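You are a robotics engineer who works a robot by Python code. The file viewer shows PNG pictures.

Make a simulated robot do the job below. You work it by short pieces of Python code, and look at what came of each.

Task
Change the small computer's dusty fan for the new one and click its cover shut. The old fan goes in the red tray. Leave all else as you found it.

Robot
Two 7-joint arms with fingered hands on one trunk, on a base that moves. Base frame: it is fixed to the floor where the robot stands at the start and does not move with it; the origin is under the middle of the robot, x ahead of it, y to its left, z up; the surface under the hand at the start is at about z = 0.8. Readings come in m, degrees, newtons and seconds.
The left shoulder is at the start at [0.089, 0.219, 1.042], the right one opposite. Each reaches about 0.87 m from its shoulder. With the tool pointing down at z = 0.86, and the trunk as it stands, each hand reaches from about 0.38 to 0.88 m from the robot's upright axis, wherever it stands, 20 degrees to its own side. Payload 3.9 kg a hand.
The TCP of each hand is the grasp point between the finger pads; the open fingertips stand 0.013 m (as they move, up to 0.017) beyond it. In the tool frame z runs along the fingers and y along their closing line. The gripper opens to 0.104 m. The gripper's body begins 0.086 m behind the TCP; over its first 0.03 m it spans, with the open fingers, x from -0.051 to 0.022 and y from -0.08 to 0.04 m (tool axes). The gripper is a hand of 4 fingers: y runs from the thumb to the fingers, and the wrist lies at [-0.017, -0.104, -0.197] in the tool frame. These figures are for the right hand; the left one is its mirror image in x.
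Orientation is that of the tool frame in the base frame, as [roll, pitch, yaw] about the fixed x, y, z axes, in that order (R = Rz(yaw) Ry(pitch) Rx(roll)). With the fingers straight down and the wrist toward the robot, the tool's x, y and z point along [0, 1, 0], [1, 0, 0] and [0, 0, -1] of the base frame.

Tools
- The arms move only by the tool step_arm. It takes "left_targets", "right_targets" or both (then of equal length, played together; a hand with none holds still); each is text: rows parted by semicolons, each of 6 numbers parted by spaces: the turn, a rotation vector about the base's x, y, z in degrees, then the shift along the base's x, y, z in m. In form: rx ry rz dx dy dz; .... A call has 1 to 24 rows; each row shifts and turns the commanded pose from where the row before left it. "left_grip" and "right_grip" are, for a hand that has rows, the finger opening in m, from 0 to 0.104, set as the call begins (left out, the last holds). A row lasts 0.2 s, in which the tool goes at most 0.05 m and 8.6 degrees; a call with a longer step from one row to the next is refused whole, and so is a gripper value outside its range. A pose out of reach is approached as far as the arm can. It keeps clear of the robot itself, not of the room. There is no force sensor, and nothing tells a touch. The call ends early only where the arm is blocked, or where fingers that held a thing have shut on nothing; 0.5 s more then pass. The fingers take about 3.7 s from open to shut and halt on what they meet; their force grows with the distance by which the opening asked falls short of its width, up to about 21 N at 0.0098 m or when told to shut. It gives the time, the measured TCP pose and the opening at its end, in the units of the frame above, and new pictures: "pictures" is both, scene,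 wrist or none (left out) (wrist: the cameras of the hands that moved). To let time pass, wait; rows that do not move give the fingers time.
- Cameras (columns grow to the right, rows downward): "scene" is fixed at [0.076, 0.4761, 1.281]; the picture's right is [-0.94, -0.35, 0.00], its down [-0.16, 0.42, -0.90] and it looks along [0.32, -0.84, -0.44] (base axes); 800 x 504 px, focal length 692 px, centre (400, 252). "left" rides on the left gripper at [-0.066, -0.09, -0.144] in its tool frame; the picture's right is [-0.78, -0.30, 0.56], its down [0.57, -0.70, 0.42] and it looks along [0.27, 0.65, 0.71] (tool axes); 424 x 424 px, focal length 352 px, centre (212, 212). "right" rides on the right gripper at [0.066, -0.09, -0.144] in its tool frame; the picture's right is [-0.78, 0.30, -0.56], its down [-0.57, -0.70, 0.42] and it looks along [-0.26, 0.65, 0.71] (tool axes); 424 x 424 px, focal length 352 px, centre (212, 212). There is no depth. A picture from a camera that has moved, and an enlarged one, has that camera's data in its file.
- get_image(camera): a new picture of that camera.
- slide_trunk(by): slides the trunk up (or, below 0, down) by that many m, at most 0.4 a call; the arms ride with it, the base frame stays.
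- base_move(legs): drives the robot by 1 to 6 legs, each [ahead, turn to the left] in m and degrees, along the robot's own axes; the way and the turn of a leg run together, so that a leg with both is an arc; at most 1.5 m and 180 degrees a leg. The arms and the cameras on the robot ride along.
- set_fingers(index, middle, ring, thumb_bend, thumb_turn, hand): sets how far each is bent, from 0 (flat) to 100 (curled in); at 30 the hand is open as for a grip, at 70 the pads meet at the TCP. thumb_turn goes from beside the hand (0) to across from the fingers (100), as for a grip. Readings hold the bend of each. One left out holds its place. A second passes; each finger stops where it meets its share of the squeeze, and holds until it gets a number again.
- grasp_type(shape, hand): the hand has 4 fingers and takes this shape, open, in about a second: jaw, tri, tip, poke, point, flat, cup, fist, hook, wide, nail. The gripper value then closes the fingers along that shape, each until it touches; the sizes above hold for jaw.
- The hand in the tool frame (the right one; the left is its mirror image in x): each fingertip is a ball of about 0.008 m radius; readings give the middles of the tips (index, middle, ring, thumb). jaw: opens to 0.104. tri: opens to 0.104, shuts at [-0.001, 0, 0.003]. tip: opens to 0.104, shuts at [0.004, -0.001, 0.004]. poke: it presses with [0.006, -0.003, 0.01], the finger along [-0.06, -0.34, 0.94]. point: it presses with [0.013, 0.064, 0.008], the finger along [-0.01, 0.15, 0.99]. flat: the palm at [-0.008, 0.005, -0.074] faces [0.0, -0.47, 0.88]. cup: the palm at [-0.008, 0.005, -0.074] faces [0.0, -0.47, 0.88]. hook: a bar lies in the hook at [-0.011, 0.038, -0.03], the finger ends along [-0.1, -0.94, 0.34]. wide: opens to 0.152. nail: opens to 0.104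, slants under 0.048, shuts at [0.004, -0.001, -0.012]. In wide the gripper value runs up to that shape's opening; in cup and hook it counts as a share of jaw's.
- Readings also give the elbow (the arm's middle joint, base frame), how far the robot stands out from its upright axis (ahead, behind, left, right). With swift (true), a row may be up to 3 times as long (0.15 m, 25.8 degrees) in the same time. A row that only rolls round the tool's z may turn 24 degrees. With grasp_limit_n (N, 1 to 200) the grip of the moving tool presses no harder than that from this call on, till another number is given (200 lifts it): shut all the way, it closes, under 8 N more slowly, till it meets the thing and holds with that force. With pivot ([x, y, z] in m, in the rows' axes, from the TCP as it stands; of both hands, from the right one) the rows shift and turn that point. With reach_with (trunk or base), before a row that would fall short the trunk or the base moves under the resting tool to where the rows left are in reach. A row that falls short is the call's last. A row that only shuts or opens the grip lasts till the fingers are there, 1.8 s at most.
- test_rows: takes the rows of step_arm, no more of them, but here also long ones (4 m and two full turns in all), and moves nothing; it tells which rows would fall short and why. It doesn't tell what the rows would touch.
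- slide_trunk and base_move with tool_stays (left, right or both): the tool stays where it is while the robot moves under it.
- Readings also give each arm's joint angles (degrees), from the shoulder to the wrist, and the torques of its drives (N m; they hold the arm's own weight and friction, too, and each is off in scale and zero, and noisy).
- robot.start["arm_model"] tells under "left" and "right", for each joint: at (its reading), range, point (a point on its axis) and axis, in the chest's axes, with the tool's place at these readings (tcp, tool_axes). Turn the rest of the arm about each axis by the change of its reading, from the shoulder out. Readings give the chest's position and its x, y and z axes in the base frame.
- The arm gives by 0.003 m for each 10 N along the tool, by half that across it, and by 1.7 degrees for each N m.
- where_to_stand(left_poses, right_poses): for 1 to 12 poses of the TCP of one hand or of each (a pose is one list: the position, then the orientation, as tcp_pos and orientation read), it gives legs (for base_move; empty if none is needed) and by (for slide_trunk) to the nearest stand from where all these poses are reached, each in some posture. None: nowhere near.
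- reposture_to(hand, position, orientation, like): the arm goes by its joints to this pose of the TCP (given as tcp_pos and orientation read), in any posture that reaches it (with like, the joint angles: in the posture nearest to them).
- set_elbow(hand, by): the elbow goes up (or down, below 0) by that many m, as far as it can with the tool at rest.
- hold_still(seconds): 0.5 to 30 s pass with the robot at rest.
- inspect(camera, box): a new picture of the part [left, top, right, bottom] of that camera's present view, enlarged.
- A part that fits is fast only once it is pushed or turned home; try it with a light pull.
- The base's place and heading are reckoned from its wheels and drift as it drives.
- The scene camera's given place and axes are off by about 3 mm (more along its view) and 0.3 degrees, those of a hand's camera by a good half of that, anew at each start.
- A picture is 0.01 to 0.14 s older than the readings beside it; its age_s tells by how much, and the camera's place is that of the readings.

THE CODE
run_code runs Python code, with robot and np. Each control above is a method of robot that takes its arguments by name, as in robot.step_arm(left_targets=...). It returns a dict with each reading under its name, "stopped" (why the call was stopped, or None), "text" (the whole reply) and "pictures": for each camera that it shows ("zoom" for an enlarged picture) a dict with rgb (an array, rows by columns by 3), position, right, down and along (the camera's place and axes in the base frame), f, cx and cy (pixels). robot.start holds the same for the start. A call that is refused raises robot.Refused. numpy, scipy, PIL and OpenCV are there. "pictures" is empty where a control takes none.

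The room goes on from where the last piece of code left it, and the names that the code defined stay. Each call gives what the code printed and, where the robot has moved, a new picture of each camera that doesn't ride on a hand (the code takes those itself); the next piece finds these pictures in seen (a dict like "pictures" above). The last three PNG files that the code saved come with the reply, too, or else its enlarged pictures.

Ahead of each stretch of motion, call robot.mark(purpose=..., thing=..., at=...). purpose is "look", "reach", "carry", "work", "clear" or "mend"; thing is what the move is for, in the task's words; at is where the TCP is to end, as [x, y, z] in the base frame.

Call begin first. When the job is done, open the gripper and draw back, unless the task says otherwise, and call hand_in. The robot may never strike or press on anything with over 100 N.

Request:
begin()

```text
The code runs in /workdir/runs/start0.
time_s: 0.0
left_tcp_pos: [0.4981, 0.085, 1.0255]
left_orientation: [-179.9, 0.0, 90.0]
left_gripper_width: 0.1035
left_shape: jaw
left_bend: [30.0, 30.0, 30.0, 30.0, 98.0]
left_fingertips: [[-0.0118, 0.0587, 0.0032], [0.0108, 0.0594, 0.0045], [0.035, 0.0598, -0.0003], [0.001, -0.0602, 0.0013]]
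left_joint angles: [66.8, 49.3, -31.4, 129.6, 62.1, -115.2, 72.8]
left_joint torques: [17.37, 2.88, 9.38, -0.52, -0.89, 0.35, 0.21]
left_elbow: [0.3319, 0.3762, 1.0088]
right_tcp_pos: [0.4737, -0.2977, 1.011]
right_orientation: [180.0, 0.0, 90.0]
right_gripper_width: 0.1038
right_shape: jaw
right_bend: [30.0, 30.0, 30.0, 30.0, 98.0]
right_fingertips: [[0.0121, 0.059, 0.0034], [-0.011, 0.0598, 0.0049], [-0.0349, 0.0593, -0.0004], [0.0, -0.0593, 0.001]]
right_joint angles: [30.3, 57.9, 11.1, 134.9, 64.4, -115.0, 41.8]
right_joint torques: [11.46, 8.44, 5.95, 0.92, -0.87, 0.52, -0.06]
right_elbow: [0.2127, -0.4566, 0.9234]
trunk travel left (down, up): [-0.483, 0.457]
robot x, y, heading: [-0.0, -0.001, 0.2]
stands out: [0.575, 0.235, 0.452, 0.538]
chest position: [0.0004, -0.0004, 1.0306]
chest axes: [[1.0, 0.0, -0.0001], [0.0, 1.0, 0.0001], [0.0001, -0.0001, 1.0]]
at 0 s; pictures: scene
```

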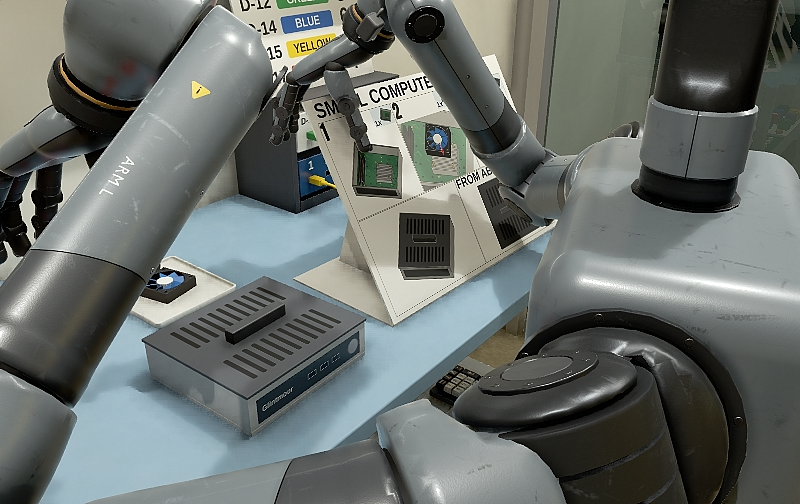

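```python
from PIL import Image
import json
def save(p,name,scale=1):
    im=Image.fromarray(p['rgb'])
    if scale!=1: im=im.resize((int(im.width*scale),int(im.height*scale)),Image.LANCZOS)
    im.save(name)
print(robot.start.keys())
r=robot.inspect(camera='scene',box=[290,50,570,330]); save(r['pictures']['zoom'],'card.png'); print(r['text'])
L=robot.get_image(camera='left'); print(L['pictures'].keys()); save(L['pictures']['left'],'l.png',2)
R=robot.get_image(camera='right'); save(R['pictures']['right'],'r.png',2)
for p in (L['pictures']['left'],R['pictures']['right']):
    print({k:v for k,v in p.items() if k!='rgb'})
print(robot.start['arm_model'])
```

```text
dict_keys(['stopped', 'text', 'time_s', 'left_tcp_pos', 'left_orientation', 'left_gripper_width', 'left_shape', 'left_bend', 'left_fingertips', 'left_joint angles', 'left_joint torques', 'left_elbow', 'right_tcp_pos', 'right_orientation', 'right_gripper_width', 'right_shape', 'right_bend', 'right_fingertips', 'right_joint angles', 'right_joint torques', 'right_elbow', 'trunk travel left (down, up)', 'robot x, y, heading', 'stands out', 'chest position', 'chest axes', 'pictures', 'arm_model'])
1.80 times; it has an f, cx and cy of its own
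dict_keys(['left'])
{'position': array([0.4086, 0.0194, 1.1695]), 'right': array([-0.2965, -0.7751, -0.5579]), 'down': array([-0.7019,  0.5729, -0.4232]), 'along': array([ 0.6477,  0.2661, -0.7139]), 'f': 352.5, 'cx': 212.0, 'cy': 212.0, 'age_s': 0.116}
{'position': array([ 0.3844, -0.2328,  1.1557]), 'right': array([ 0.2958, -0.7763,  0.5567]), 'down': array([-0.7011, -0.5723, -0.4254]), 'along': array([ 0.6488, -0.2645, -0.7135]), 'f': 352.5, 'cx': 212.0, 'cy': 212.0, 'age_s': 0.108}
{'left': {'at': [66.82, 49.26, -31.38, 129.59, 62.05, -115.17, 72.83], 'range': [[-66.0, 170.0], [-23.0, 147.0], [-147.0, 147.0], [2.0, 144.0], [-164.0, 164.0], [-115.0, 115.0], [-172.0, 172.0]], 'point': [[0.0699, 0.1536, 0.0001], [0.0888, 0.2194, 0.012], [0.1563, 0.272, -0.0021], [0.3316, 0.3761, -0.0194], [0.3561, 0.2839, 0.0412], [0.3934, 0.1017, 0.1926], [0.4265, 0.1017, 0.1486]], 'axis': [[0.0, -0.9554, -0.2955], [0.3934, -0.2716, 0.8783], [-0.779, -0.6058, 0.1616], [0.2119, -0.4971, -0.8414], [0.0418, 0.8648, -0.5003], [-0.7632, -0.2956, -0.5746], [-0.6014, -0.0004, 0.799]], 'slides': [False, False, False, False, False, False, False], 'tcp': [0.4978, 0.0849, -0.004], 'tool_axes': [[-0.0006, 1.0, 0.0001], [1.0, 0.0006, -0.0005], [-0.0005, 0.0001, -1.0]]}, 'right': {'at': [30.32, 57.92, 11.08, 134.9, 64.44, -114.99, 41.82], 'range': [[-66.0, 170.0], [-23.0, 147.0], [-147.0, 147.0], [2.0, 144.0], [-164.0, 164.0], [-115.0, 115.0], [-172.0, 172.0]], 'point': [[0.0699, -0.1535, 0.0001], [0.0802, -0.2222, 0.0028], [0.1134, -0.293, -0.0347], [0.2142, -0.4572, -0.1037], [0.2699, -0.4077, -0.0186], [0.3687, -0.3135, 0.1785], [0.4018, -0.3135, 0.1346]], 'axis': [[0.0, -0.9553, 0.2956], [-0.8632, -0.1492, -0.4824], [0.3826, -0.8167, -0.432], [-0.4893, -0.5757, 0.6552], [0.2851, 0.6043, 0.744],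 [0.5324, -0.7453, 0.4014], [0.6019, -0.0001, -0.7986]], 'slides': [False, False, False, False, False, False, False], 'tcp': [0.4732, -0.2967, -0.018], 'tool_axes': [[0.0001, 1.0, 0.0], [1.0, -0.0001, 0.0001], [0.0001, 0.0, -1.0]]}}
at 0 s; pictures: card.png, l.png, r.png
```

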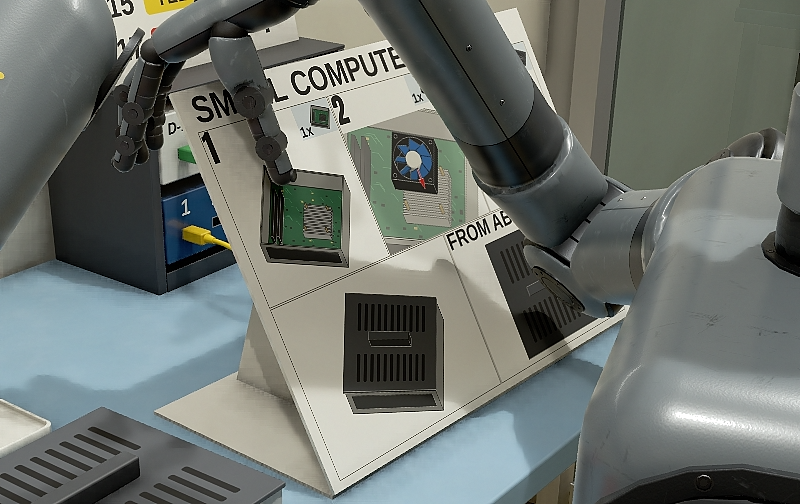

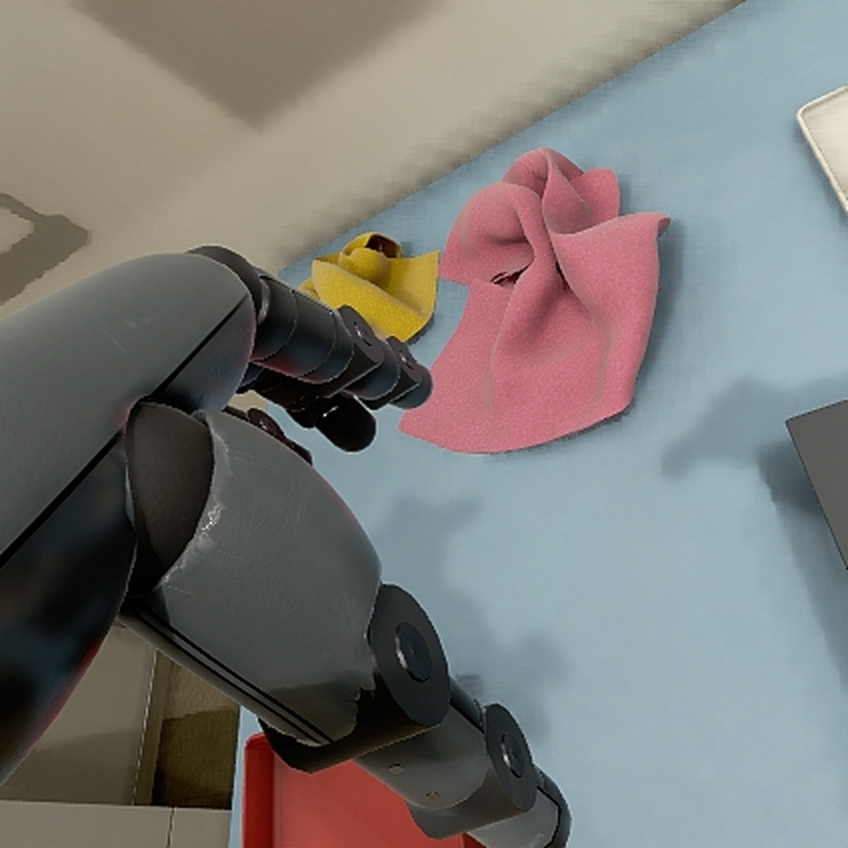

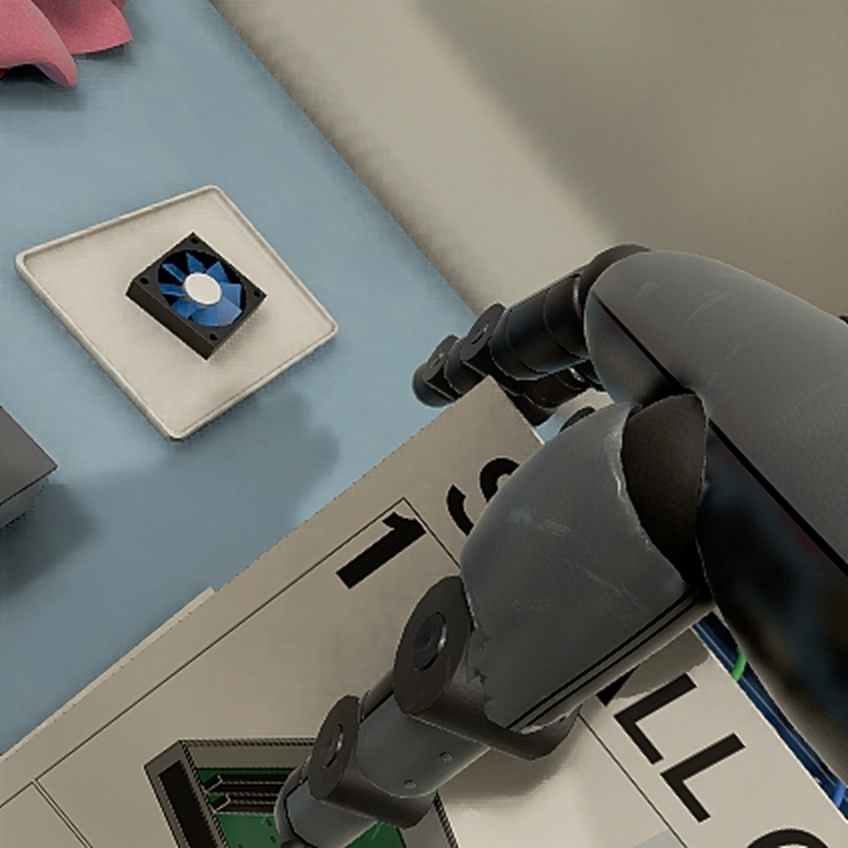

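```python
P0={'scene':robot.get_image(camera='scene')['pictures']['scene'],'left':L['pictures']['left'],'right':R['pictures']['right']}
print({k:v for k,v in P0['scene'].items() if k!='rgb'})
def zoom(cam,box,name=None):
    r=robot.inspect(camera=cam,box=box); p=r['pictures']['zoom']
    if name: save(p,name)
    return p
z1=zoom('scene',[380,90,513,200],'z1.png')
z2=zoom('scene',[130,265,380,445],'z2.png')
z3=zoom('scene',[385,160,555,290],'z3.png')
for z in (z1,z2,z3): print(z['rgb'].shape,{k:v for k,v in z.items() if k!='rgb'})
```

```text
{'position': array([0.076 , 0.4761, 1.281 ]), 'right': array([-0.9354, -0.3537,  0.    ]), 'down': array([-0.1572,  0.4157, -0.8958]), 'along': array([ 0.3168, -0.8379, -0.4445]), 'f': 692.4, 'cx': 400.0, 'cy': 252.0, 'age_s': 0.109}
(504, 800, 3) {'position': array([0.076 , 0.4761, 1.281 ]), 'right': array([-0.9354, -0.3537,  0.    ]), 'down': array([-0.1572,  0.4157, -0.8958]), 'along': array([ 0.3168, -0.8379, -0.4445]), 'f': 3172.3, 'cx': 186.9, 'cy': 742.3, 'age_s': 0.109}
(504, 800, 3) {'position': array([0.076 , 0.4761, 1.281 ]), 'right': array([-0.9354, -0.3537,  0.    ]), 'down': array([-0.1572,  0.4157, -0.8958]), 'along': array([ 0.3168, -0.8379, -0.4445]), 'f': 1938.6, 'cx': 806.0, 'cy': -36.4, 'age_s': 0.109}
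(504, 800, 3) {'position': array([0.076 , 0.4761, 1.281 ]), 'right': array([-0.9354, -0.3537,  0.    ]), 'down': array([-0.1572,  0.4157, -0.8958]), 'along': array([ 0.3168, -0.8379, -0.4445]), 'f': 2684.2, 'cx': 128.6, 'cy': 356.7, 'age_s': 0.109}
at 0 s; pictures: z1.png, z2.png, z3.png
```

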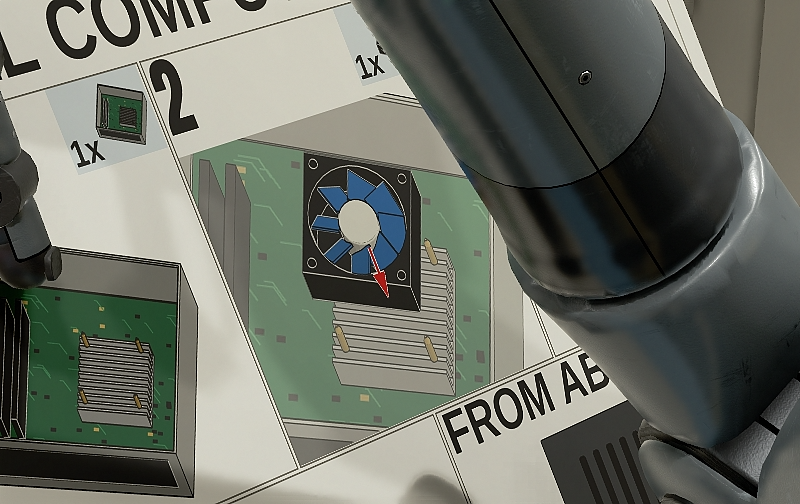

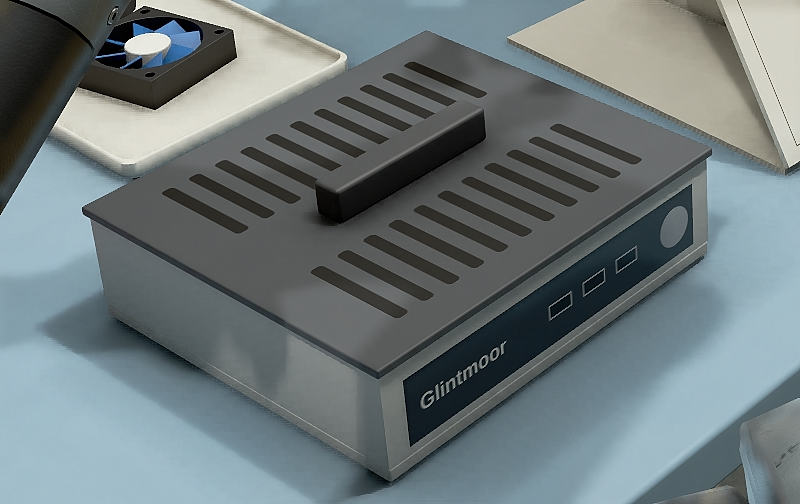

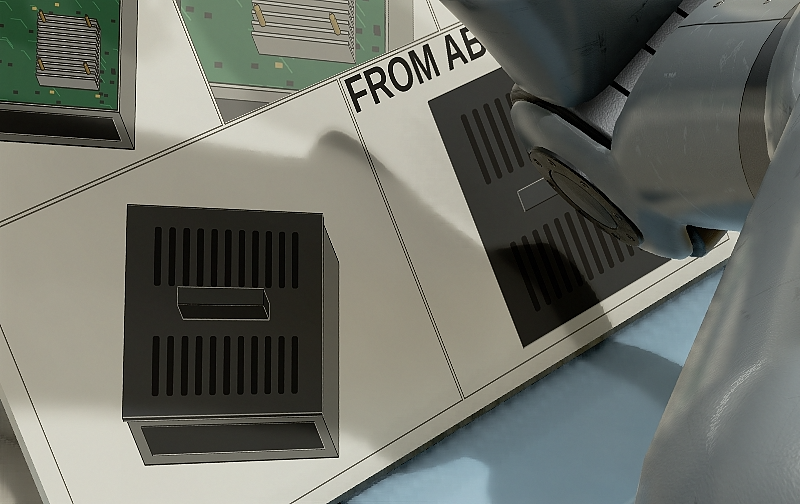

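```python
from scipy.spatial.transform import Rotation as Rot
np.set_printoptions(precision=4,suppress=True)
def ray(p,u,v):
    d=np.array(p['along'])+np.array(p['right'])*(u-p['cx'])/p['f']+np.array(p['down'])*(v-p['cy'])/p['f']
    return np.array(p['position']),d/np.linalg.norm(d)
def onz(p,u,v,z):
    o,d=ray(p,u,v); return o+d*(z-o[2])/d[2]
def proj(p,X):
    X=np.array(X)-p['position']; z=X@p['along']
    return np.stack([p['cx']+p['f']*(X@p['right'])/z,p['cy']+p['f']*(X@p['down'])/z],-1)
def tri(*obs):
    A=np.zeros((3,3));b=np.zeros(3);rs=[ray(*o) for o in obs]
    for o,d in rs:
        M=np.eye(3)-np.outer(d,d);A+=M;b+=M@o
    X=np.linalg.solve(A,b)
    return X,[float(np.linalg.norm(np.cross(X-o,d))) for o,d in rs]
z4=zoom('right',[50,105,150,205],'z4.png')
z5=zoom('scene',[120,245,253,335],'z5.png')
z6=zoom('right',[0,190,80,270],'z6.png')
print(z4['rgb'].shape)
print('cover far right',tri((z2,427,31),(P0['right'],57/2,466/2)))
print('cover far left',tri((z2,82,207),(P0['left'],786/2,421/2)))
```

```text
(424, 424, 3)
cover far right (array([ 0.5187, -0.2014,  0.8535]), [0.0011465021664571718, 0.0011465021664571792])
cover far left (array([ 0.5663, -0.0219,  0.8568]), [0.0016880413817733557, 0.0016880413817733466])
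at 0 s; pictures: z4.png, z5.png, z6.png
```

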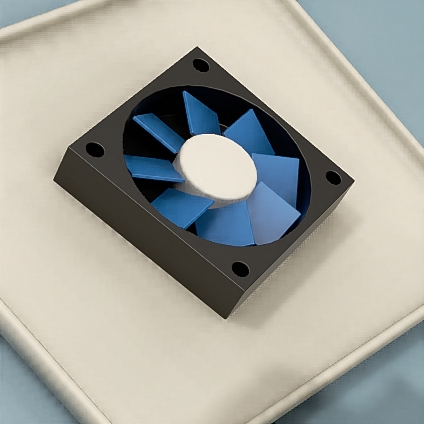

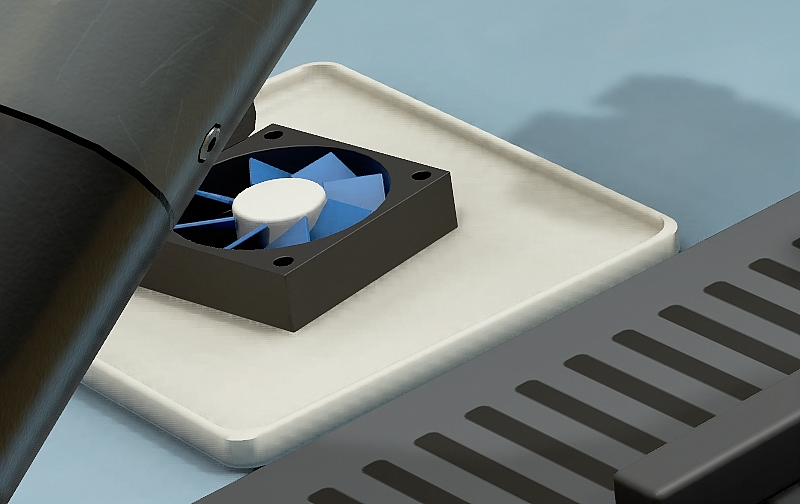

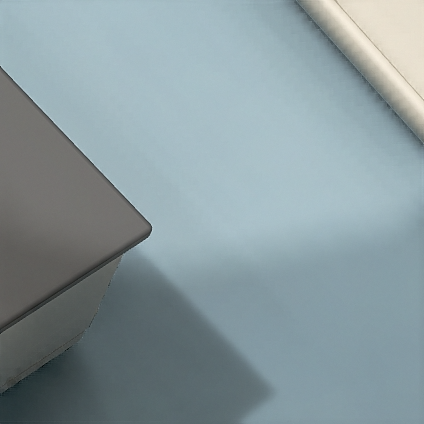

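```python
for n,a,b in [('D',(285,275),(68,148)),('C',(450,172),(239,289)),('B',(272,123),(355,180)),('Db',(294,332),(53,180)),('Cb',(458,227),(225,319)),('hD',(284,261),(94.5,149)),('hC',(422,175.5),(240,269)),('hB',(273.5,134.5),(333,178)),('hub',(279,200),(218,167))]:
    print(n,tri((z5,*a),(z4,*b)))
for z in (0.815,0.82):
    print([onz(z4,*b,z) for b in [(197,46),(355,180),(239,289),(68,148)]])
print('cover',[onz(z2,*b,0.855) for b in [(82,207),(427,31),(712,149),(379,372)]])
print('bottom',[onz(z2,*b,0.8) for b in [(111,314),(390,483),(707,253)]])
for z in (0.865,0.87,0.875):
  print('handle top',[onz(z2,*b,z) for b in [(315,179),(463,97),(486,109),(338,194)]])
print('handle bot',[onz(z2,*b,0.855) for b in [(319,211),(486,139),(341,224)]])
print('red tray',[onz(P0['left'],u/2,v/2,0.82) for u,v in [(245,738),(245,846),(478,846)]])
print('pink',[onz(P0['left'],u/2,v/2,0.8) for u,v in [(400,428),(490,452),(630,410),(670,218),(545,150)]])
print('white tray',[onz(P0['right'],u/2,v/2,0.808) for u,v in [(15,260),(213,184),(340,328),(176,440)]])
print('card',[onz(P0['scene'],u,v,0.8) for u,v in [(294,279),(393,326),(556,225),(340,257)]])
print('table edge',[onz(P0['scene'],u,v,0.8) for u,v in [(340,440),(528,292)]],[onz(P0['left'],u/2,v/2,0.8) for u,v in [(240,710),(230,846),(280,270),(745,5)]])
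print('card top left', tri((P0['scene'],296,92),(P0['right'],491/2,376/2)))
```

```text
D (array([ 0.6497, -0.1638,  0.8194]), [0.002005039529658518, 0.0020050395296582])
C (array([ 0.643 , -0.2198,  0.8204]), [0.001806378206635312, 0.0018063782066353687])
B (array([ 0.7022, -0.2267,  0.8195]), [0.002026396839890514, 0.002026396839890434])
Db (array([ 0.6499, -0.1637,  0.8038]), [0.0019329220687218682, 0.0019329220687217053])
Cb (array([ 0.6442, -0.2211,  0.8038]), [0.001748204541281081, 0.0017482045412808601])
hD (array([ 0.654 , -0.1688,  0.8198]), [0.0017953717036504537, 0.001795371703650365])
hC (array([ 0.6493, -0.2168,  0.8197]), [0.0017845866982243435, 0.0017845866982243647])
hB (array([ 0.6975, -0.2214,  0.8197]), [0.0020960018560371068, 0.0020960018560371163])
hub (array([ 0.6757, -0.1951,  0.8185]), [0.0020494400449223515, 0.0020494400449224785])
[array([ 0.709, -0.169,  0.815]), array([ 0.7037, -0.2271,  0.815 ]), array([ 0.645, -0.22 ,  0.815]), array([ 0.6506, -0.1636,  0.815 ])]
[array([ 0.7042, -0.1699,  0.82  ]), array([ 0.699 , -0.2272,  0.82  ]), array([ 0.6411, -0.2202,  0.82  ]), array([ 0.6467, -0.1646,  0.82  ])]
cover [array([ 0.5704, -0.0238,  0.855 ]), array([ 0.5186, -0.1995,  0.855 ]), array([ 0.3549, -0.1514,  0.855 ]), array([0.4055, 0.0237, 0.855 ])]
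bottom [array([ 0.5707, -0.0283,  0.8   ]), array([0.4101, 0.0189, 0.8   ]), array([ 0.3597, -0.1543,  0.8   ])]
handle top [array([ 0.486 , -0.0608,  0.865 ]), array([ 0.4635, -0.1376,  0.865 ]), array([ 0.4495, -0.1323,  0.865 ]), array([ 0.4716, -0.0548,  0.865 ])]
handle top [array([ 0.4811, -0.0543,  0.87  ]), array([ 0.4589, -0.1303,  0.87  ]), array([ 0.445, -0.125,  0.87 ]), array([ 0.4668, -0.0484,  0.87  ])]
handle top [array([ 0.4762, -0.0479,  0.875 ]), array([ 0.4542, -0.1229,  0.875 ]), array([ 0.4405, -0.1177,  0.875 ]), array([ 0.4621, -0.042 ,  0.875 ])]
handle bot [array([ 0.4813, -0.0545,  0.855 ]), array([ 0.4464, -0.1253,  0.855 ]), array([ 0.4682, -0.0498,  0.855 ])]
red tray [array([0.5971, 0.3493, 0.82  ]), array([0.5368, 0.3605, 0.82  ]), array([0.4795, 0.2096, 0.82  ])]
pink [array([0.7551, 0.1761, 0.8   ]), array([0.688 , 0.1215, 0.8   ]), array([0.6532, 0.0314, 0.8   ]), array([ 0.7614, -0.0615,  0.8   ]), array([ 0.9066, -0.0319,  0.8   ])]
white tray [array([ 0.6219, -0.1145,  0.808 ]), array([ 0.7622, -0.1559,  0.808 ]), array([ 0.7259, -0.2781,  0.808 ]), array([ 0.5845, -0.2345,  0.808 ])]
card [array([ 0.5314, -0.294 ,  0.8   ]), array([ 0.3515, -0.2272,  0.8   ]), array([ 0.2077, -0.6206,  0.8   ]), array([ 0.4991, -0.3817,  0.8   ])]
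table edge [array([ 0.3244, -0.0096,  0.8   ]), array([ 0.2067, -0.3762,  0.8   ])] [array([0.6285, 0.3693, 0.8   ]), array([0.549 , 0.3928, 0.8   ]), array([1.0359, 0.2373, 0.8   ]), array([ 0.8882, -0.201 ,  0.8   ])]
card top left (array([ 0.4893, -0.2724,  1.0742]), [0.0076916020220554005, 0.007691602022055227])
at 0 s; pictures: none, as the robot has not moved
```

```python
z7=zoom('scene',[255,40,388,160],'z7.png')
z8=zoom('right',[200,150,320,270],'z8.png')
z9=zoom('left',[100,270,300,424],'z9.png')
```

```text
at 0 s; pictures: z7.png, z8.png, z9.png
```

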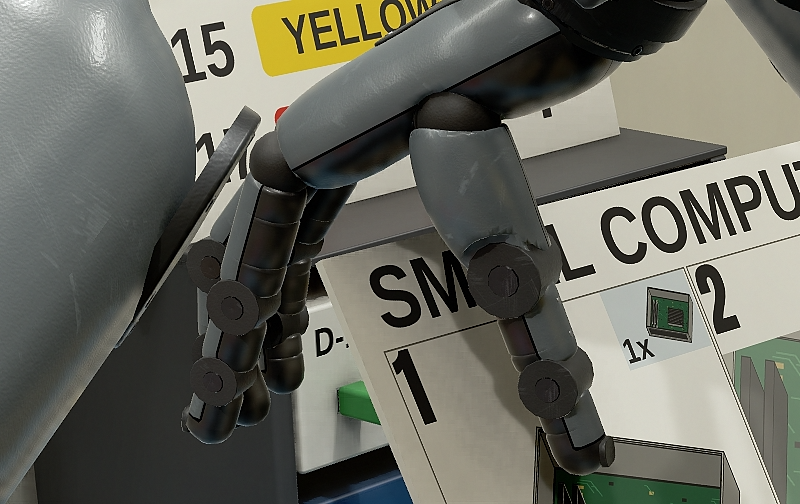

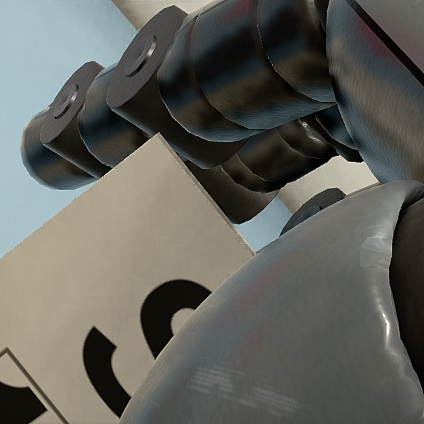

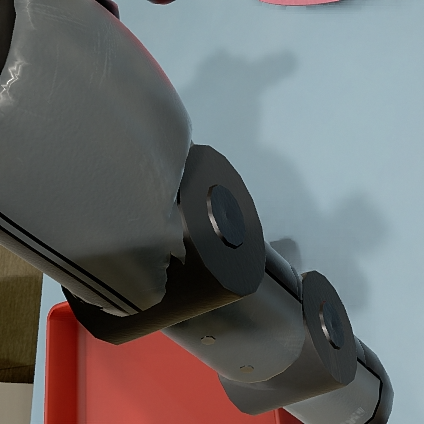

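```python
print(tri((z7,317,262),(z8,158,133)))
S=robot.start
def Rof(o): return Rot.from_euler('xyz',o,degrees=True).as_matrix()
def Rdown(yaw): return Rof([180,0,90+yaw])
def pose(r,h): return np.array(r[h+'_tcp_pos']),Rof(r[h+'_orientation'])
p,Rr=pose(S,'right')
for t in S['right_fingertips']: print(p+Rr@t, proj(z7,p+Rr@t), proj(z8,p+Rr@t))
AM=S['arm_model']
def fk(h,q,chest):
    m=AM[h];T=np.eye(4);pts=[]
    for i in range(7):
        pt=np.array(m['point'][i]);ax=np.array(m['axis'][i]);ax/=np.linalg.norm(ax)
        pts.append(T[:3,:3]@pt+T[:3,3]+chest)
        Ri=Rot.from_rotvec(ax*np.radians(q[i]-m['at'][i])).as_matrix()
        Ti=np.eye(4);Ti[:3,:3]=Ri;Ti[:3,3]=pt-Ri@pt;T=T@Ti
    return T[:3,:3]@m['tcp']+T[:3,3]+chest,T[:3,:3]@np.array(m['tool_axes']).T,np.array(pts)
ch=np.array(S['chest position'])
for h in ('left','right'):
    a,b,c=fk(h,S[h+'_joint angles'],ch);print(a,b,c,proj(P0['scene'],c))
def rows(L): return '; '.join(' '.join('%.5f'%x for x in r) for r in L)
t=robot.test_rows(right_targets=rows([[0,0,0,0.01,0.1,0],[0,0,-16,-0.02,0.11,-0.08],[0,0,0,0,0,-0.06]]))
print(t['text'])
t=robot.test_rows(left_targets=rows([[0,0,-16,-0.05,-0.19,-0.08],[0,0,0,0,0,-0.1],[0,0,0,0,0,0.1],[0,0,16,0.05,0.39,0],[0,0,0,0,0,-0.11],[0,0,0,0,0,0.11],[0,0,-7,0.176,-0.48,0],[0,0,0,0,0,-0.12]]))
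print(t['text'])
```

```text
(array([ 0.4893, -0.2753,  1.0655]), [0.0009921695322268138, 0.0009921695322270274])
[ 0.5327 -0.2856  1.0076] [222.4014 428.9612] [ 56.2953 157.058 ]
[ 0.5335 -0.3087  1.0061] [256.8647 412.7119] [152.377  233.2681]
[ 0.533  -0.3326  1.0114] [293.185  376.5178] [269.0956 298.0723]
[ 0.4144 -0.2977  1.01  ] [587.476  451.8961] [-151.1914  910.8108]
[0.4981 0.0848 1.0262] [[-0.0006  1.     -0.0017]
 [ 1.      0.0006  0.0014]
 [ 0.0014 -0.0017 -1.    ]] [[0.0703 0.1532 1.0307]
 [0.0892 0.219  1.0426]
 [0.1567 0.2717 1.0285]
 [0.3319 0.3759 1.0112]
 [0.3564 0.2837 1.0717]
 [0.3939 0.1014 1.223 ]
 [0.427  0.1014 1.1789]] [[617.8112 417.5979]
 [567.1393 474.4828]
 [392.9785 539.9043]
 [-95.4367 640.2897]
 [  7.9804 379.8939]
 [140.9023  10.2775]
 [111.8981  76.1353]]
[ 0.4736 -0.2973  1.0126] [[ 0.0005  1.      0.0003]
 [ 1.     -0.0005 -0.0001]
 [-0.0001  0.0003 -1.    ]] [[ 0.0703 -0.1539  1.0307]
 [ 0.0806 -0.2226  1.0334]
 [ 0.1138 -0.2934  0.9959]
 [ 0.2146 -0.4576  0.9268]
 [ 0.2703 -0.4081  1.0119]
 [ 0.3691 -0.314   1.2091]
 [ 0.4022 -0.314   1.1652]] [[647.8779 212.046 ]
 [641.2459 183.0845]
 [609.297  189.7924]
 [541.2201 186.8207]
 [498.3877 134.0698]
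 [404.6869 -20.8452]
 [378.2691  18.0906]]
every row is in reach
right fingertips at the last pose, as now bent (base frame): [[0.523, -0.091, 0.869], [0.518, -0.114, 0.868], [0.51, -0.137, 0.872], [0.406, -0.07, 0.871]]
every row is in reach
left fingertips at the last pose, as now bent (base frame): [[0.731, -0.214, 0.823], [0.735, -0.191, 0.822], [0.738, -0.168, 0.826], [0.614, -0.188, 0.825]]
at 0 s; pictures: scene
```

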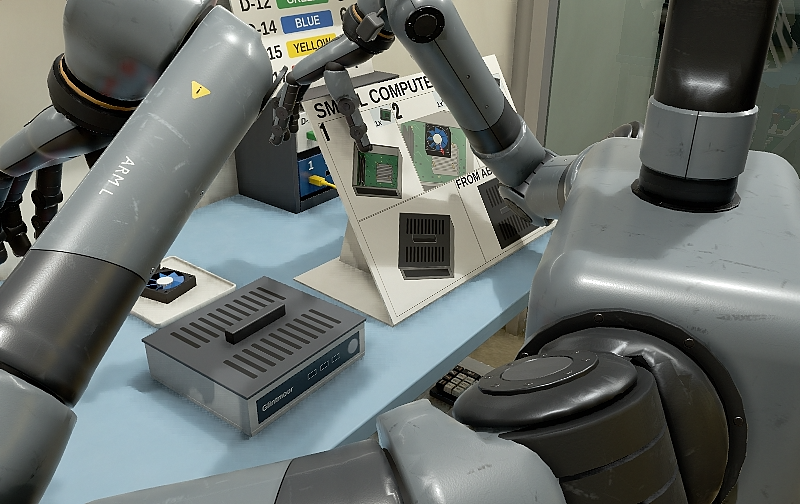

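```python
import cv2
c0=np.array([0.3515,-0.2272,0.8]);c1=np.array([0.4893,-0.2753,1.0655]);ex=np.array([-0.343,-0.939,0]);ey=(c0-c1);ey-=ex*(ey@ex);H=np.linalg.norm(ey);ey/=H
def rect(p,o,ex,ey,w,h,s):
    U,V=np.meshgrid(np.arange(int(w*s))/s,np.arange(int(h*s))/s)
    X=o+U[...,None]*ex+V[...,None]*ey
    m=(proj(p,X)-0.5).astype(np.float32)
    return cv2.remap(p['rgb'],m[...,0],m[...,1],cv2.INTER_CUBIC)
za=zoom('scene',[330,125,463,209])
Image.fromarray(rect(za,c1+ey*0.05,ex,ey,0.15,0.14,5500)).save('a.png')
Image.fromarray(rect(z1,c1+ey*0.05+ex*0.12,ex,ey,0.17,0.14,5500)).save('b.png')
```

```text
at 0 s; pictures: a.png, b.png
```

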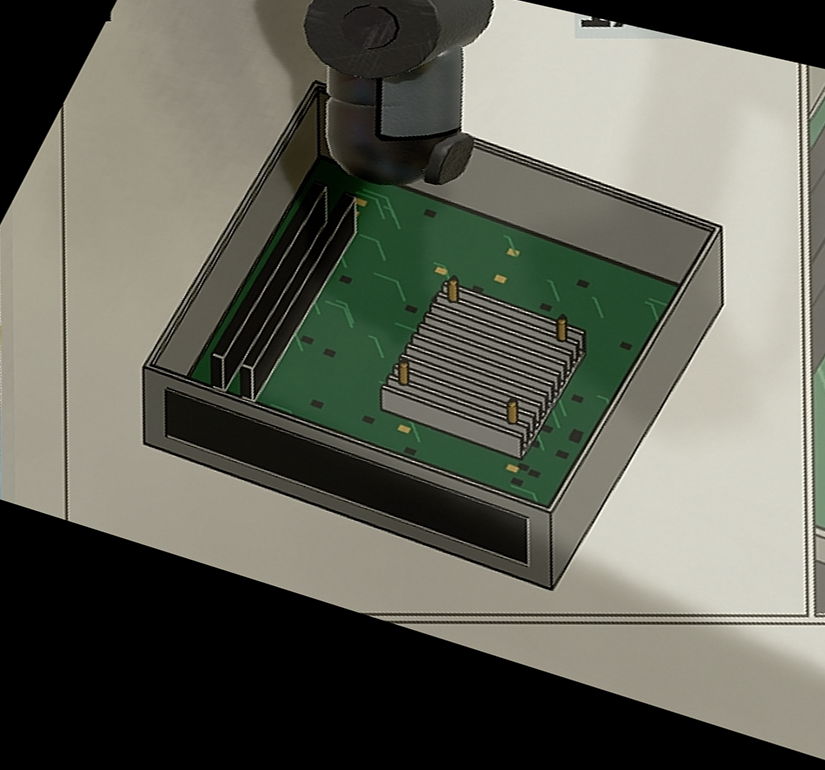

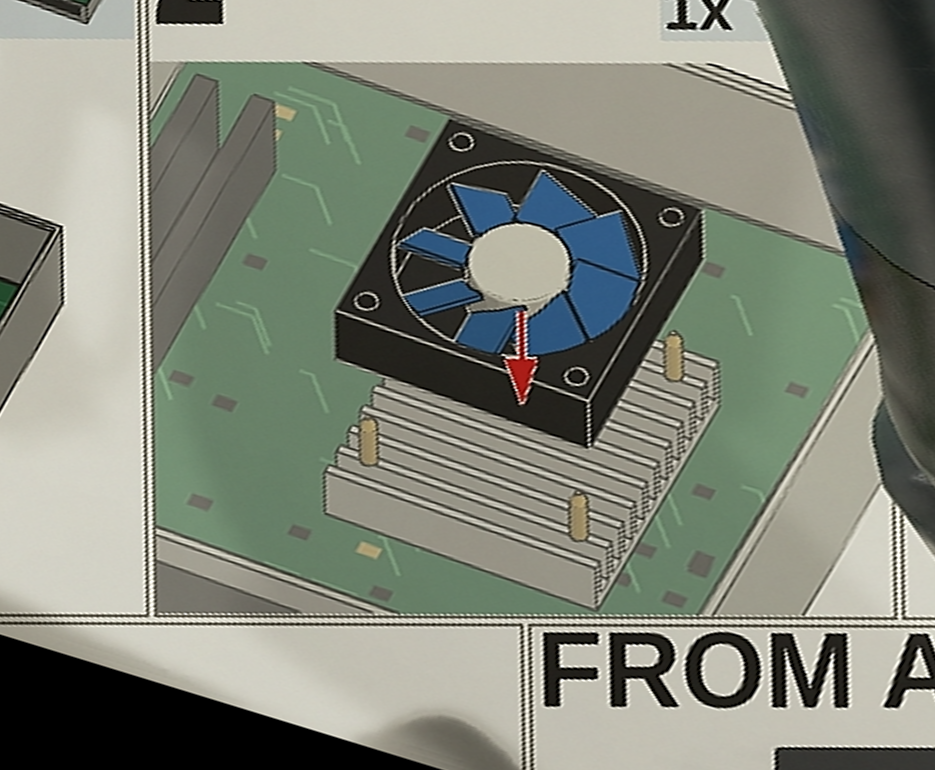

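```python
from scipy.optimize import least_squares
def ik(h,p,Rm,q0,chest,elz=None,w=0.0005):
    rg=np.array(AM[h]['range'])
    def f(q):
        a,b,c=fk(h,q,chest)
        e=[(a-p)*10,Rot.from_matrix(Rm@b.T).as_rotvec()*2,(q-q0)*w]
        if elz is not None: e.append([(c[3][2]-elz)*1.0])
        return np.concatenate(e)
    s=least_squares(f,np.clip(q0,rg[:,0]+.01,rg[:,1]-.01),bounds=(rg[:,0],rg[:,1]))
    return s.x,np.linalg.norm(s.fun[:6])
nc=np.cross(ex,ey); nc*= -np.sign(nc[0])
def carddist(X):
    d=X-c1;u=np.clip(d@ex,0,0.42);v=np.clip(d@ey,0,H);return np.linalg.norm(d-u*ex-v*ey)
def segd(a,b,c,d):
    t=np.linspace(0,1,60)[:,None];A=a+t*(b-a);B=c+t*(d-c)
    return np.linalg.norm(A[:,None]-B[None],axis=2).min()
def sim(h,wps,q,chest,look=np.array([0.455,-0.11,0.84])):
    q=np.array(q,float);p0,R0,_=fk(h,q,chest)
    for p,Rm in wps:
        p=np.array(p);rv=Rot.from_matrix(Rm@R0.T).as_rotvec()
        for t in np.linspace(0,1,6)[1:]:
            q,e=ik(h,p0+t*(p-p0),Rot.from_rotvec(rv*t).as_matrix()@R0,q,chest)
        c=fk(h,q,chest)[2];cam=P0['scene']['position']
        print(p,q.round(0),'err %.3f'%e,'elbow',c[3].round(3),'card %.3f'%min(carddist(c[3]+t*(c[5]-c[3])) for t in np.linspace(0,1,10)),'ray %.3f %.3f'%(segd(c[1],c[3],cam,look),segd(c[3],c[5],cam,look)))
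        p0,R0=p,Rm
    return q
for dz in (0,0.06,0.12):
    print('trunk',dz)
    c=ch+[0,0,dz]
    sim('right',[([0.478,-0.2,1.02],Rdown(0)),([0.462,-0.085,0.92],Rdown(-16)),([0.462,-0.085,0.868],Rdown(-16))],S['right_joint angles'],c)
    sim('left',[([0.455,-0.11,0.92],Rdown(-16)),([0.455,-0.11,0.835],Rdown(-16)),([0.5,0.27,0.92],Rdown(-10)),([0.5,0.27,0.82],Rdown(-10)),([0.676,-0.2,0.9],Rdown(-7)),([0.676,-0.2,0.817],Rdown(-7)),([0.455,-0.11,0.835],Rdown(-16))],S['left_joint angles'],c)
```

```text
trunk 0
[ 0.478 -0.2    1.02 ] [  46.   59.   -8.  137.   66. -115.   59.] err 0.000 elbow [ 0.264 -0.44   0.967] card 0.089 ray 0.387 0.355
[ 0.462 -0.085  0.92 ] [  61.   54.  -48.  141.   53. -115.   99.] err 0.000 elbow [ 0.313 -0.398  0.992] card 0.073 ray 0.353 0.198
[ 0.462 -0.085  0.868] [  57.   55.  -56.  142.   44. -110.  100.] err 0.000 elbow [ 0.301 -0.407  0.973] card 0.071 ray 0.357 0.157
[ 0.455 -0.11   0.92 ] [  73.   27.  -58.  122.   46. -103.   80.] err 0.000 elbow [0.371 0.26  0.984] card 0.248 ray 0.075 0.065
[ 0.455 -0.11   0.835] [ 66.  28. -68. 122.  36. -96.  82.] err 0.000 elbow [0.358 0.276 0.948] card 0.217 ray 0.096 0.029
[0.5  0.27 0.92] [ 14.  82.   0. 136.  71. -77.  42.] err 0.001 elbow [0.135 0.505 1.001] card 0.582 ray 0.158 0.152
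[0.5  0.27 0.82] [  5.  77. -10. 136.  53. -67.  43.] err 0.000 elbow [0.114 0.502 0.964] card 0.561 ray 0.168 0.180
[ 0.676 -0.2    0.9  ] [ 90.  -3. -57.  46.  42. -77.  58.] err 0.001 elbow [0.353 0.093 1.027] card 0.138 ray 0.016 0.045
[ 0.676 -0.2    0.817] [ 82.  -5. -62.  45.  38. -71.  61.] err 0.000 elbow [0.348 0.096 0.987] card 0.143 ray 0.010 0.023
[ 0.455 -0.11   0.835] [  57.   22.  -62.  121.   28. -101.   74.] err 0.000 elbow [0.339 0.259 0.899] card 0.217 ray 0.117 0.012
trunk 0.06
[ 0.478 -0.2    1.02 ] [  35.   55.  -10.  141.   54. -112.   56.] err 0.000 elbow [ 0.239 -0.438  0.978] card 0.115 ray 0.406 0.358
[ 0.462 -0.085  0.92 ] [  48.   48.  -51.  140.   36. -115.   93.] err 0.000 elbow [ 0.293 -0.39   0.983] card 0.087 ray 0.354 0.198
[ 0.462 -0.085  0.868] [  44.   49.  -58.  139.   28. -109.   95.] err 0.000 elbow [ 0.276 -0.399  0.969] card 0.092 ray 0.364 0.157
[ 0.455 -0.11   0.92 ] [ 67.  27. -65. 123.  39. -99.  81.] err 0.000 elbow [0.361 0.27  1.013] card 0.248 ray 0.041 0.069
[ 0.455 -0.11   0.835] [ 61.  27. -75. 119.  28. -90.  83.] err 0.000 elbow [0.346 0.281 0.981] card 0.217 ray 0.060 0.033
[0.5  0.27 0.92] [ 40. 108. -46. 140.  67. -47.  53.] err 0.001 elbow [0.112 0.498 1.18 ] card 0.582 ray 0.072 0.092
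[0.5  0.27 0.82] [ 30.  97. -53. 135.  43. -43.  62.] err 0.000 elbow [0.133 0.506 1.123] card 0.561 ray 0.094 0.144
[ 0.676 -0.2    0.9  ] [ 88.  -1. -70.  49.  49. -70.  65.] err 0.001 elbow [0.357 0.106 1.077] card 0.138 ray 0.046 0.083
[ 0.676 -0.2    0.817] [ 82.  -5. -76.  42.  46. -62.  67.] err 0.000 elbow [0.345 0.095 1.04 ] card 0.143 ray 0.033 0.049
[ 0.455 -0.11   0.835] [ 65.  29. -77. 120.  31. -88.  86.] err 0.000 elbow [0.353 0.284 0.999] card 0.217 ray 0.052 0.041
trunk 0.12
[ 0.478 -0.2    1.02 ] [  25.   54.  -14.  143.   44. -104.   55.] err 0.000 elbow [ 0.203 -0.443  1.008] card 0.158 ray 0.430 0.364
[ 0.462 -0.085  0.92 ] [  33.   39.  -51.  136.   16. -113.   83.] err 0.000 elbow [ 0.25  -0.369  0.968] card 0.122 ray 0.355 0.198
[ 0.462 -0.085  0.868] [  29.   41.  -56.  132.   10. -105.   85.] err 0.000 elbow [ 0.23  -0.379  0.959] card 0.131 ray 0.371 0.157
[ 0.455 -0.11   0.92 ] [ 62.  27. -71. 121.  31. -93.  81.] err 0.000 elbow [0.348 0.278 1.045] card 0.248 ray 0.008 0.074
[ 0.455 -0.11   0.835] [ 56.  26. -80. 115.  21. -84.  84.] err 0.000 elbow [0.332 0.283 1.015] card 0.217 ray 0.026 0.037
[0.5  0.27 0.92] [ 43. 103. -60. 138.  52. -43.  60.] err 0.000 elbow [0.127 0.502 1.217] card 0.582 ray 0.031 0.076
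[0.5  0.27 0.82] [ 33.  91. -66. 129.  30. -39.  68.] err 0.000 elbow [0.148 0.505 1.155] card 0.561 ray 0.053 0.124
[ 0.676 -0.2    0.9  ] [ 84.  -4. -74.  45.  47. -65.  66.] err 0.001 elbow [0.35 0.1  1.11] card 0.138 ray 0.080 0.107
[ 0.676 -0.2    0.817] [ 79. -13. -81.  28.  47. -53.  65.] err 0.001 elbow [0.321 0.065 1.078] card 0.143 ray 0.082 0.086
[ 0.455 -0.11   0.835] [ 62.  28. -84. 115.  24. -82.  88.] err 0.000 elbow [0.345 0.284 1.04 ] card 0.217 ray 0.012 0.050
at 0 s; pictures: none, as the robot has not moved
```

```python
ze=zoom('scene',[450,100,650,240])
im=ze['rgb'].copy()
c=fk('right',S['right_joint angles'],ch)[2]
for X in c:
    u,v=proj(ze,X);cv2.circle(im,(int(u),int(v)),4,(255,0,0),-1)
X=c[3];u,v=proj(ze,X);d=(X-ze['position'])@ze['along']
for rr in (0.04,0.06): cv2.circle(im,(int(u),int(v)),int(ze['f']*rr/d),(255,255,0),1)
Image.fromarray(im).save('a.png')
print([round(carddist(X),3) for X in c])
for dz in (0,0.05,0.1):
  for z in (0.868,0.93):
    for elz in (0.85,0.9,0.95,1.0,1.05,1.1):
        q,e=ik('right',np.array([0.462,-0.085,z]),Rdown(-16),np.array([57,55,-56,142,44,-110,100.]),ch+[0,0,dz],elz,w=0.0001)
        c=fk('right',q,ch+[0,0,dz])[2]
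        print(dz,z,q.round(0),round(e,3),c[3].round(3),round(carddist(c[3]),3),round(carddist(c[4]),3))
```

```text
[np.float64(0.365), np.float64(0.337), np.float64(0.27), np.float64(0.105), np.float64(0.115), np.float64(0.175), np.float64(0.121)]
0 0.868 [  49.   48.  -50.  141.   37. -115.   93.] 0.025 [ 0.293 -0.391  0.925] 0.059 0.084
0 0.868 [  50.   49.  -50.  141.   38. -115.   94.] 0.01 [ 0.295 -0.392  0.93 ] 0.059 0.085
0 0.868 [  53.   52.  -53.  141.   41. -113.   97.] 0.0 [ 0.299 -0.399  0.95 ] 0.064 0.088
0 0.868 [  62.   59.  -60.  142.   48. -106.  103.] 0.0 [ 0.302 -0.413  1.   ] 0.081 0.1
0 0.868 [ 73.  64. -70. 143.  53. -99. 108.] 0.0 [ 0.301 -0.419  1.05 ] 0.104 0.116
0 0.868 [ 85.  68. -81. 144.  57. -92. 112.] 0.003 [ 0.296 -0.417  1.098] 0.132 0.135
0 0.93 [  61.   54.  -46.  141.   54. -115.   98.] 0.038 [ 0.312 -0.399  0.992] 0.073 0.105
0 0.93 [  62.   54.  -47.  141.   55. -115.   98.] 0.026 [ 0.313 -0.399  0.995] 0.074 0.106
0 0.93 [  63.   55.  -47.  141.   55. -115.   99.] 0.013 [ 0.314 -0.399  0.999] 0.075 0.107
0 0.93 [  63.   55.  -48.  141.   56. -115.   99.] 0.001 [ 0.314 -0.399  1.002] 0.076 0.108
0 0.93 [  72.   62.  -55.  142.   62. -107.  103.] 0.0 [ 0.307 -0.413  1.05 ] 0.101 0.126
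0 0.93 [ 84.  68. -66. 143.  67. -99. 107.] 0.0 [ 0.295 -0.418  1.1  ] 0.133 0.148
0.05 0.868 [  34.   37.  -48.  137.   16. -115.   81.] 0.024 [ 0.253 -0.363  0.896] 0.087 0.103
0.05 0.868 [  36.   39.  -50.  137.   19. -115.   84.] 0.003 [ 0.259 -0.369  0.906] 0.084 0.101
0.05 0.868 [  43.   47.  -55.  139.   27. -111.   93.] 0.0 [ 0.276 -0.393  0.95 ] 0.085 0.101
0.05 0.868 [  52.   55.  -62.  140.   35. -106.  100.] 0.0 [ 0.289 -0.41   1.   ] 0.093 0.107
0.05 0.868 [  62.   60.  -71.  141.   41. -100.  107.] 0.0 [ 0.297 -0.418  1.05 ] 0.108 0.116
0.05 0.868 [ 75.  64. -82. 142.  45. -93. 113.] 0.0 [ 0.302 -0.418  1.1  ] 0.128 0.13
0.05 0.93 [  50.   49.  -48.  141.   39. -115.   93.] 0.044 [ 0.296 -0.393  0.984] 0.084 0.111
0.05 0.93 [  51.   50.  -49.  141.   40. -115.   94.] 0.029 [ 0.298 -0.394  0.989] 0.085 0.112
0.05 0.93 [  52.   50.  -50.  141.   41. -115.   95.] 0.014 [ 0.3   -0.394  0.994] 0.085 0.112
0.05 0.93 [  53.   51.  -51.  141.   42. -115.   96.] 0.0 [ 0.302 -0.395  1.   ] 0.087 0.113
0.05 0.93 [  62.   58.  -58.  142.   49. -108.  102.] 0.0 [ 0.304 -0.411  1.05 ] 0.105 0.126
0.05 0.93 [  73.   64.  -67.  143.   55. -101.  107.] 0.0 [ 0.301 -0.419  1.1  ] 0.128 0.142
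0.1 0.868 [  11.   10.  -40.  127.  -18. -108.   51.] 0.0 [ 0.15  -0.25   0.852] 0.189 0.171
0.1 0.868 [  23.   30.  -49.  132.    2. -110.   73.] 0.0 [ 0.208 -0.341  0.9  ] 0.132 0.134
0.1 0.868 [  32.   42.  -56.  134.   14. -108.   86.] 0.0 [ 0.241 -0.381  0.95 ] 0.117 0.123
0.1 0.868 [  42.   50.  -63.  136.   22. -104.   96.] 0.0 [ 0.266 -0.404  1.   ] 0.114 0.12
0.1 0.868 [ 52.  56. -72. 138.  29. -99. 104.] 0.0 [ 0.285 -0.415  1.05 ] 0.119 0.123
0.1 0.868 [ 64.  60. -82. 139.  34. -93. 112.] 0.0 [ 0.299 -0.416  1.1  ] 0.131 0.131
0.1 0.93 [  36.   39.  -48.  138.   19. -115.   83.] 0.051 [ 0.26  -0.369  0.957] 0.109 0.127
0.1 0.93 [  38.   41.  -49.  138.   22. -115.   85.] 0.03 [ 0.265 -0.373  0.966] 0.107 0.126
0.1 0.93 [  39.   42.  -50.  138.   24. -115.   87.] 0.011 [ 0.27  -0.377  0.975] 0.106 0.126
0.1 0.93 [  43.   46.  -53.  139.   29. -113.   92.] 0.0 [ 0.279 -0.389  1.   ] 0.107 0.126
0.1 0.93 [  52.   54.  -60.  141.   36. -107.  100.] 0.0 [ 0.291 -0.408  1.05 ] 0.116 0.132
0.1 0.93 [  62.   60.  -68.  142.   42. -101.  106.] 0.0 [ 0.298 -0.418  1.1  ] 0.131 0.142
at 0 s; pictures: a.png
```

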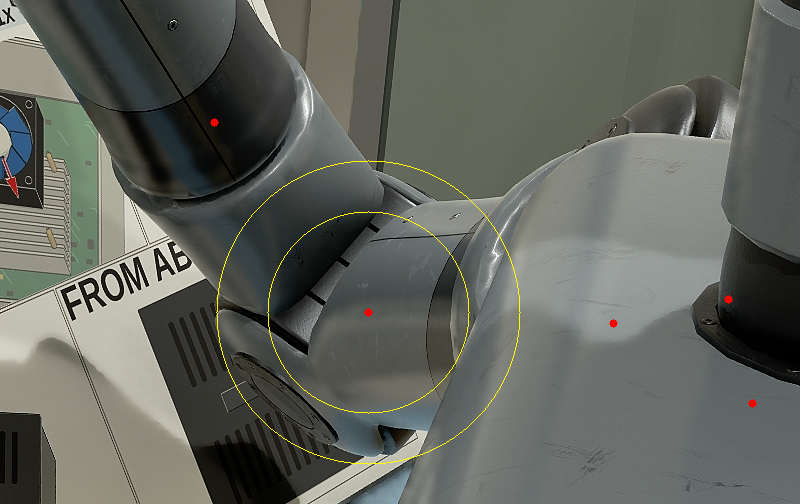

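```python
def zoom_at(cam,X,name=None,mag=6,base=None):
    p=base or robot.get_image(camera=cam)['pictures'][cam]
    Hh,W=p['rgb'].shape[:2];u,v=proj(p,X);w,h=W/mag,Hh/mag
    l=int(round(np.clip(u-w/2,0,W-w)));t=int(round(np.clip(v-h/2,0,Hh-h)))
    return zoom(cam,[l,t,min(W,l+int(np.ceil(w))),min(Hh,t+int(np.ceil(h)))],name)
REFP={'FL':[0.4055,0.0237,0.83],'BL':[0.5704,-0.0238,0.83],'FR':[0.3549,-0.1514,0.83],'BR':[0.5186,-0.1995,0.855],'H':[0.462,-0.088,0.862]}
REF={k:zoom_at('scene',v,base=P0['scene']) for k,v in REFP.items()}
save(REF['H'],'a.png');save(REF['FL'],'b.png')
def show(r,hs=('left','right')):
    print('t',r['time_s'],'stopped',r['stopped'],'chest',r['chest position'])
    for h in hs:
        print(h,r[h+'_tcp_pos'],r[h+'_orientation'],'w',r[h+'_gripper_width'],'elbow',r[h+'_elbow'],'card %.3f'%carddist(np.array(r[h+'_elbow'])))
        print('  q',r[h+'_joint angles'],'tau',r[h+'_joint torques']);print('  bend',r[h+'_bend'],'tips',r[h+'_fingertips'])
robot.mark(purpose='reach',thing='cover',at=[0.463,-0.085,0.869])
r=robot.slide_trunk(by=0.08,tool_stays='left');show(r);print(r['text'][:300])
```

```text
t 1.7 stopped None chest [0.0001, -0.0, 1.1099]
left [0.4982, 0.085, 1.0253] [-179.9, 0.0, 90.0] w 0.1035 elbow [0.3078, 0.3959, 1.0493] card 0.664
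  q [56.7, 51.6, -38.1, 134.9, 52.2, -107.6, 74.3] tau [16.11, 3.24, 9.35, 0.85, -0.93, 0.4, 0.25]
  bend [30.0, 30.0, 30.0, 30.0, 98.0] tips [[-0.0118, 0.0587, 0.0032], [0.0108, 0.0594, 0.0045], [0.035, 0.0598, -0.0003], [0.001, -0.0602, 0.0013]]
right [0.4737, -0.2965, 1.0917] [180.0, 0.0, 90.0] w 0.1038 elbow [0.2099, -0.4603, 1.0068] card 0.146
  q [30.3, 58.0, 11.1, 134.9, 64.5, -114.9, 41.8] tau [10.88, 8.81, 5.77, 0.86, -0.89, 0.59, -0.09]
  bend [30.0, 30.0, 30.0, 30.0, 98.0] tips [[0.0121, 0.059, 0.0034], [-0.011, 0.0598, 0.0049], [-0.0349, 0.0593, -0.0004], [0.0, -0.0593, 0.001]]
time_s: 1.7
left_tcp_pos: [0.4982, 0.085, 1.0253]
left_orientation: [-179.9, 0.0, 90.0]
left_gripper_width: 0.1035
left_shape: jaw
left_bend: [30.0, 30.0, 30.0, 30.0, 98.0]
left_fingertips: [[-0.0118, 0.0587, 0.0032], [0.0108, 0.0594, 0.0045], [0.035, 0.0598, -0.0003], [0.001, -0.0602, 0.0013]]
left
at 2 s; pictures: scene, a.png, b.png
```

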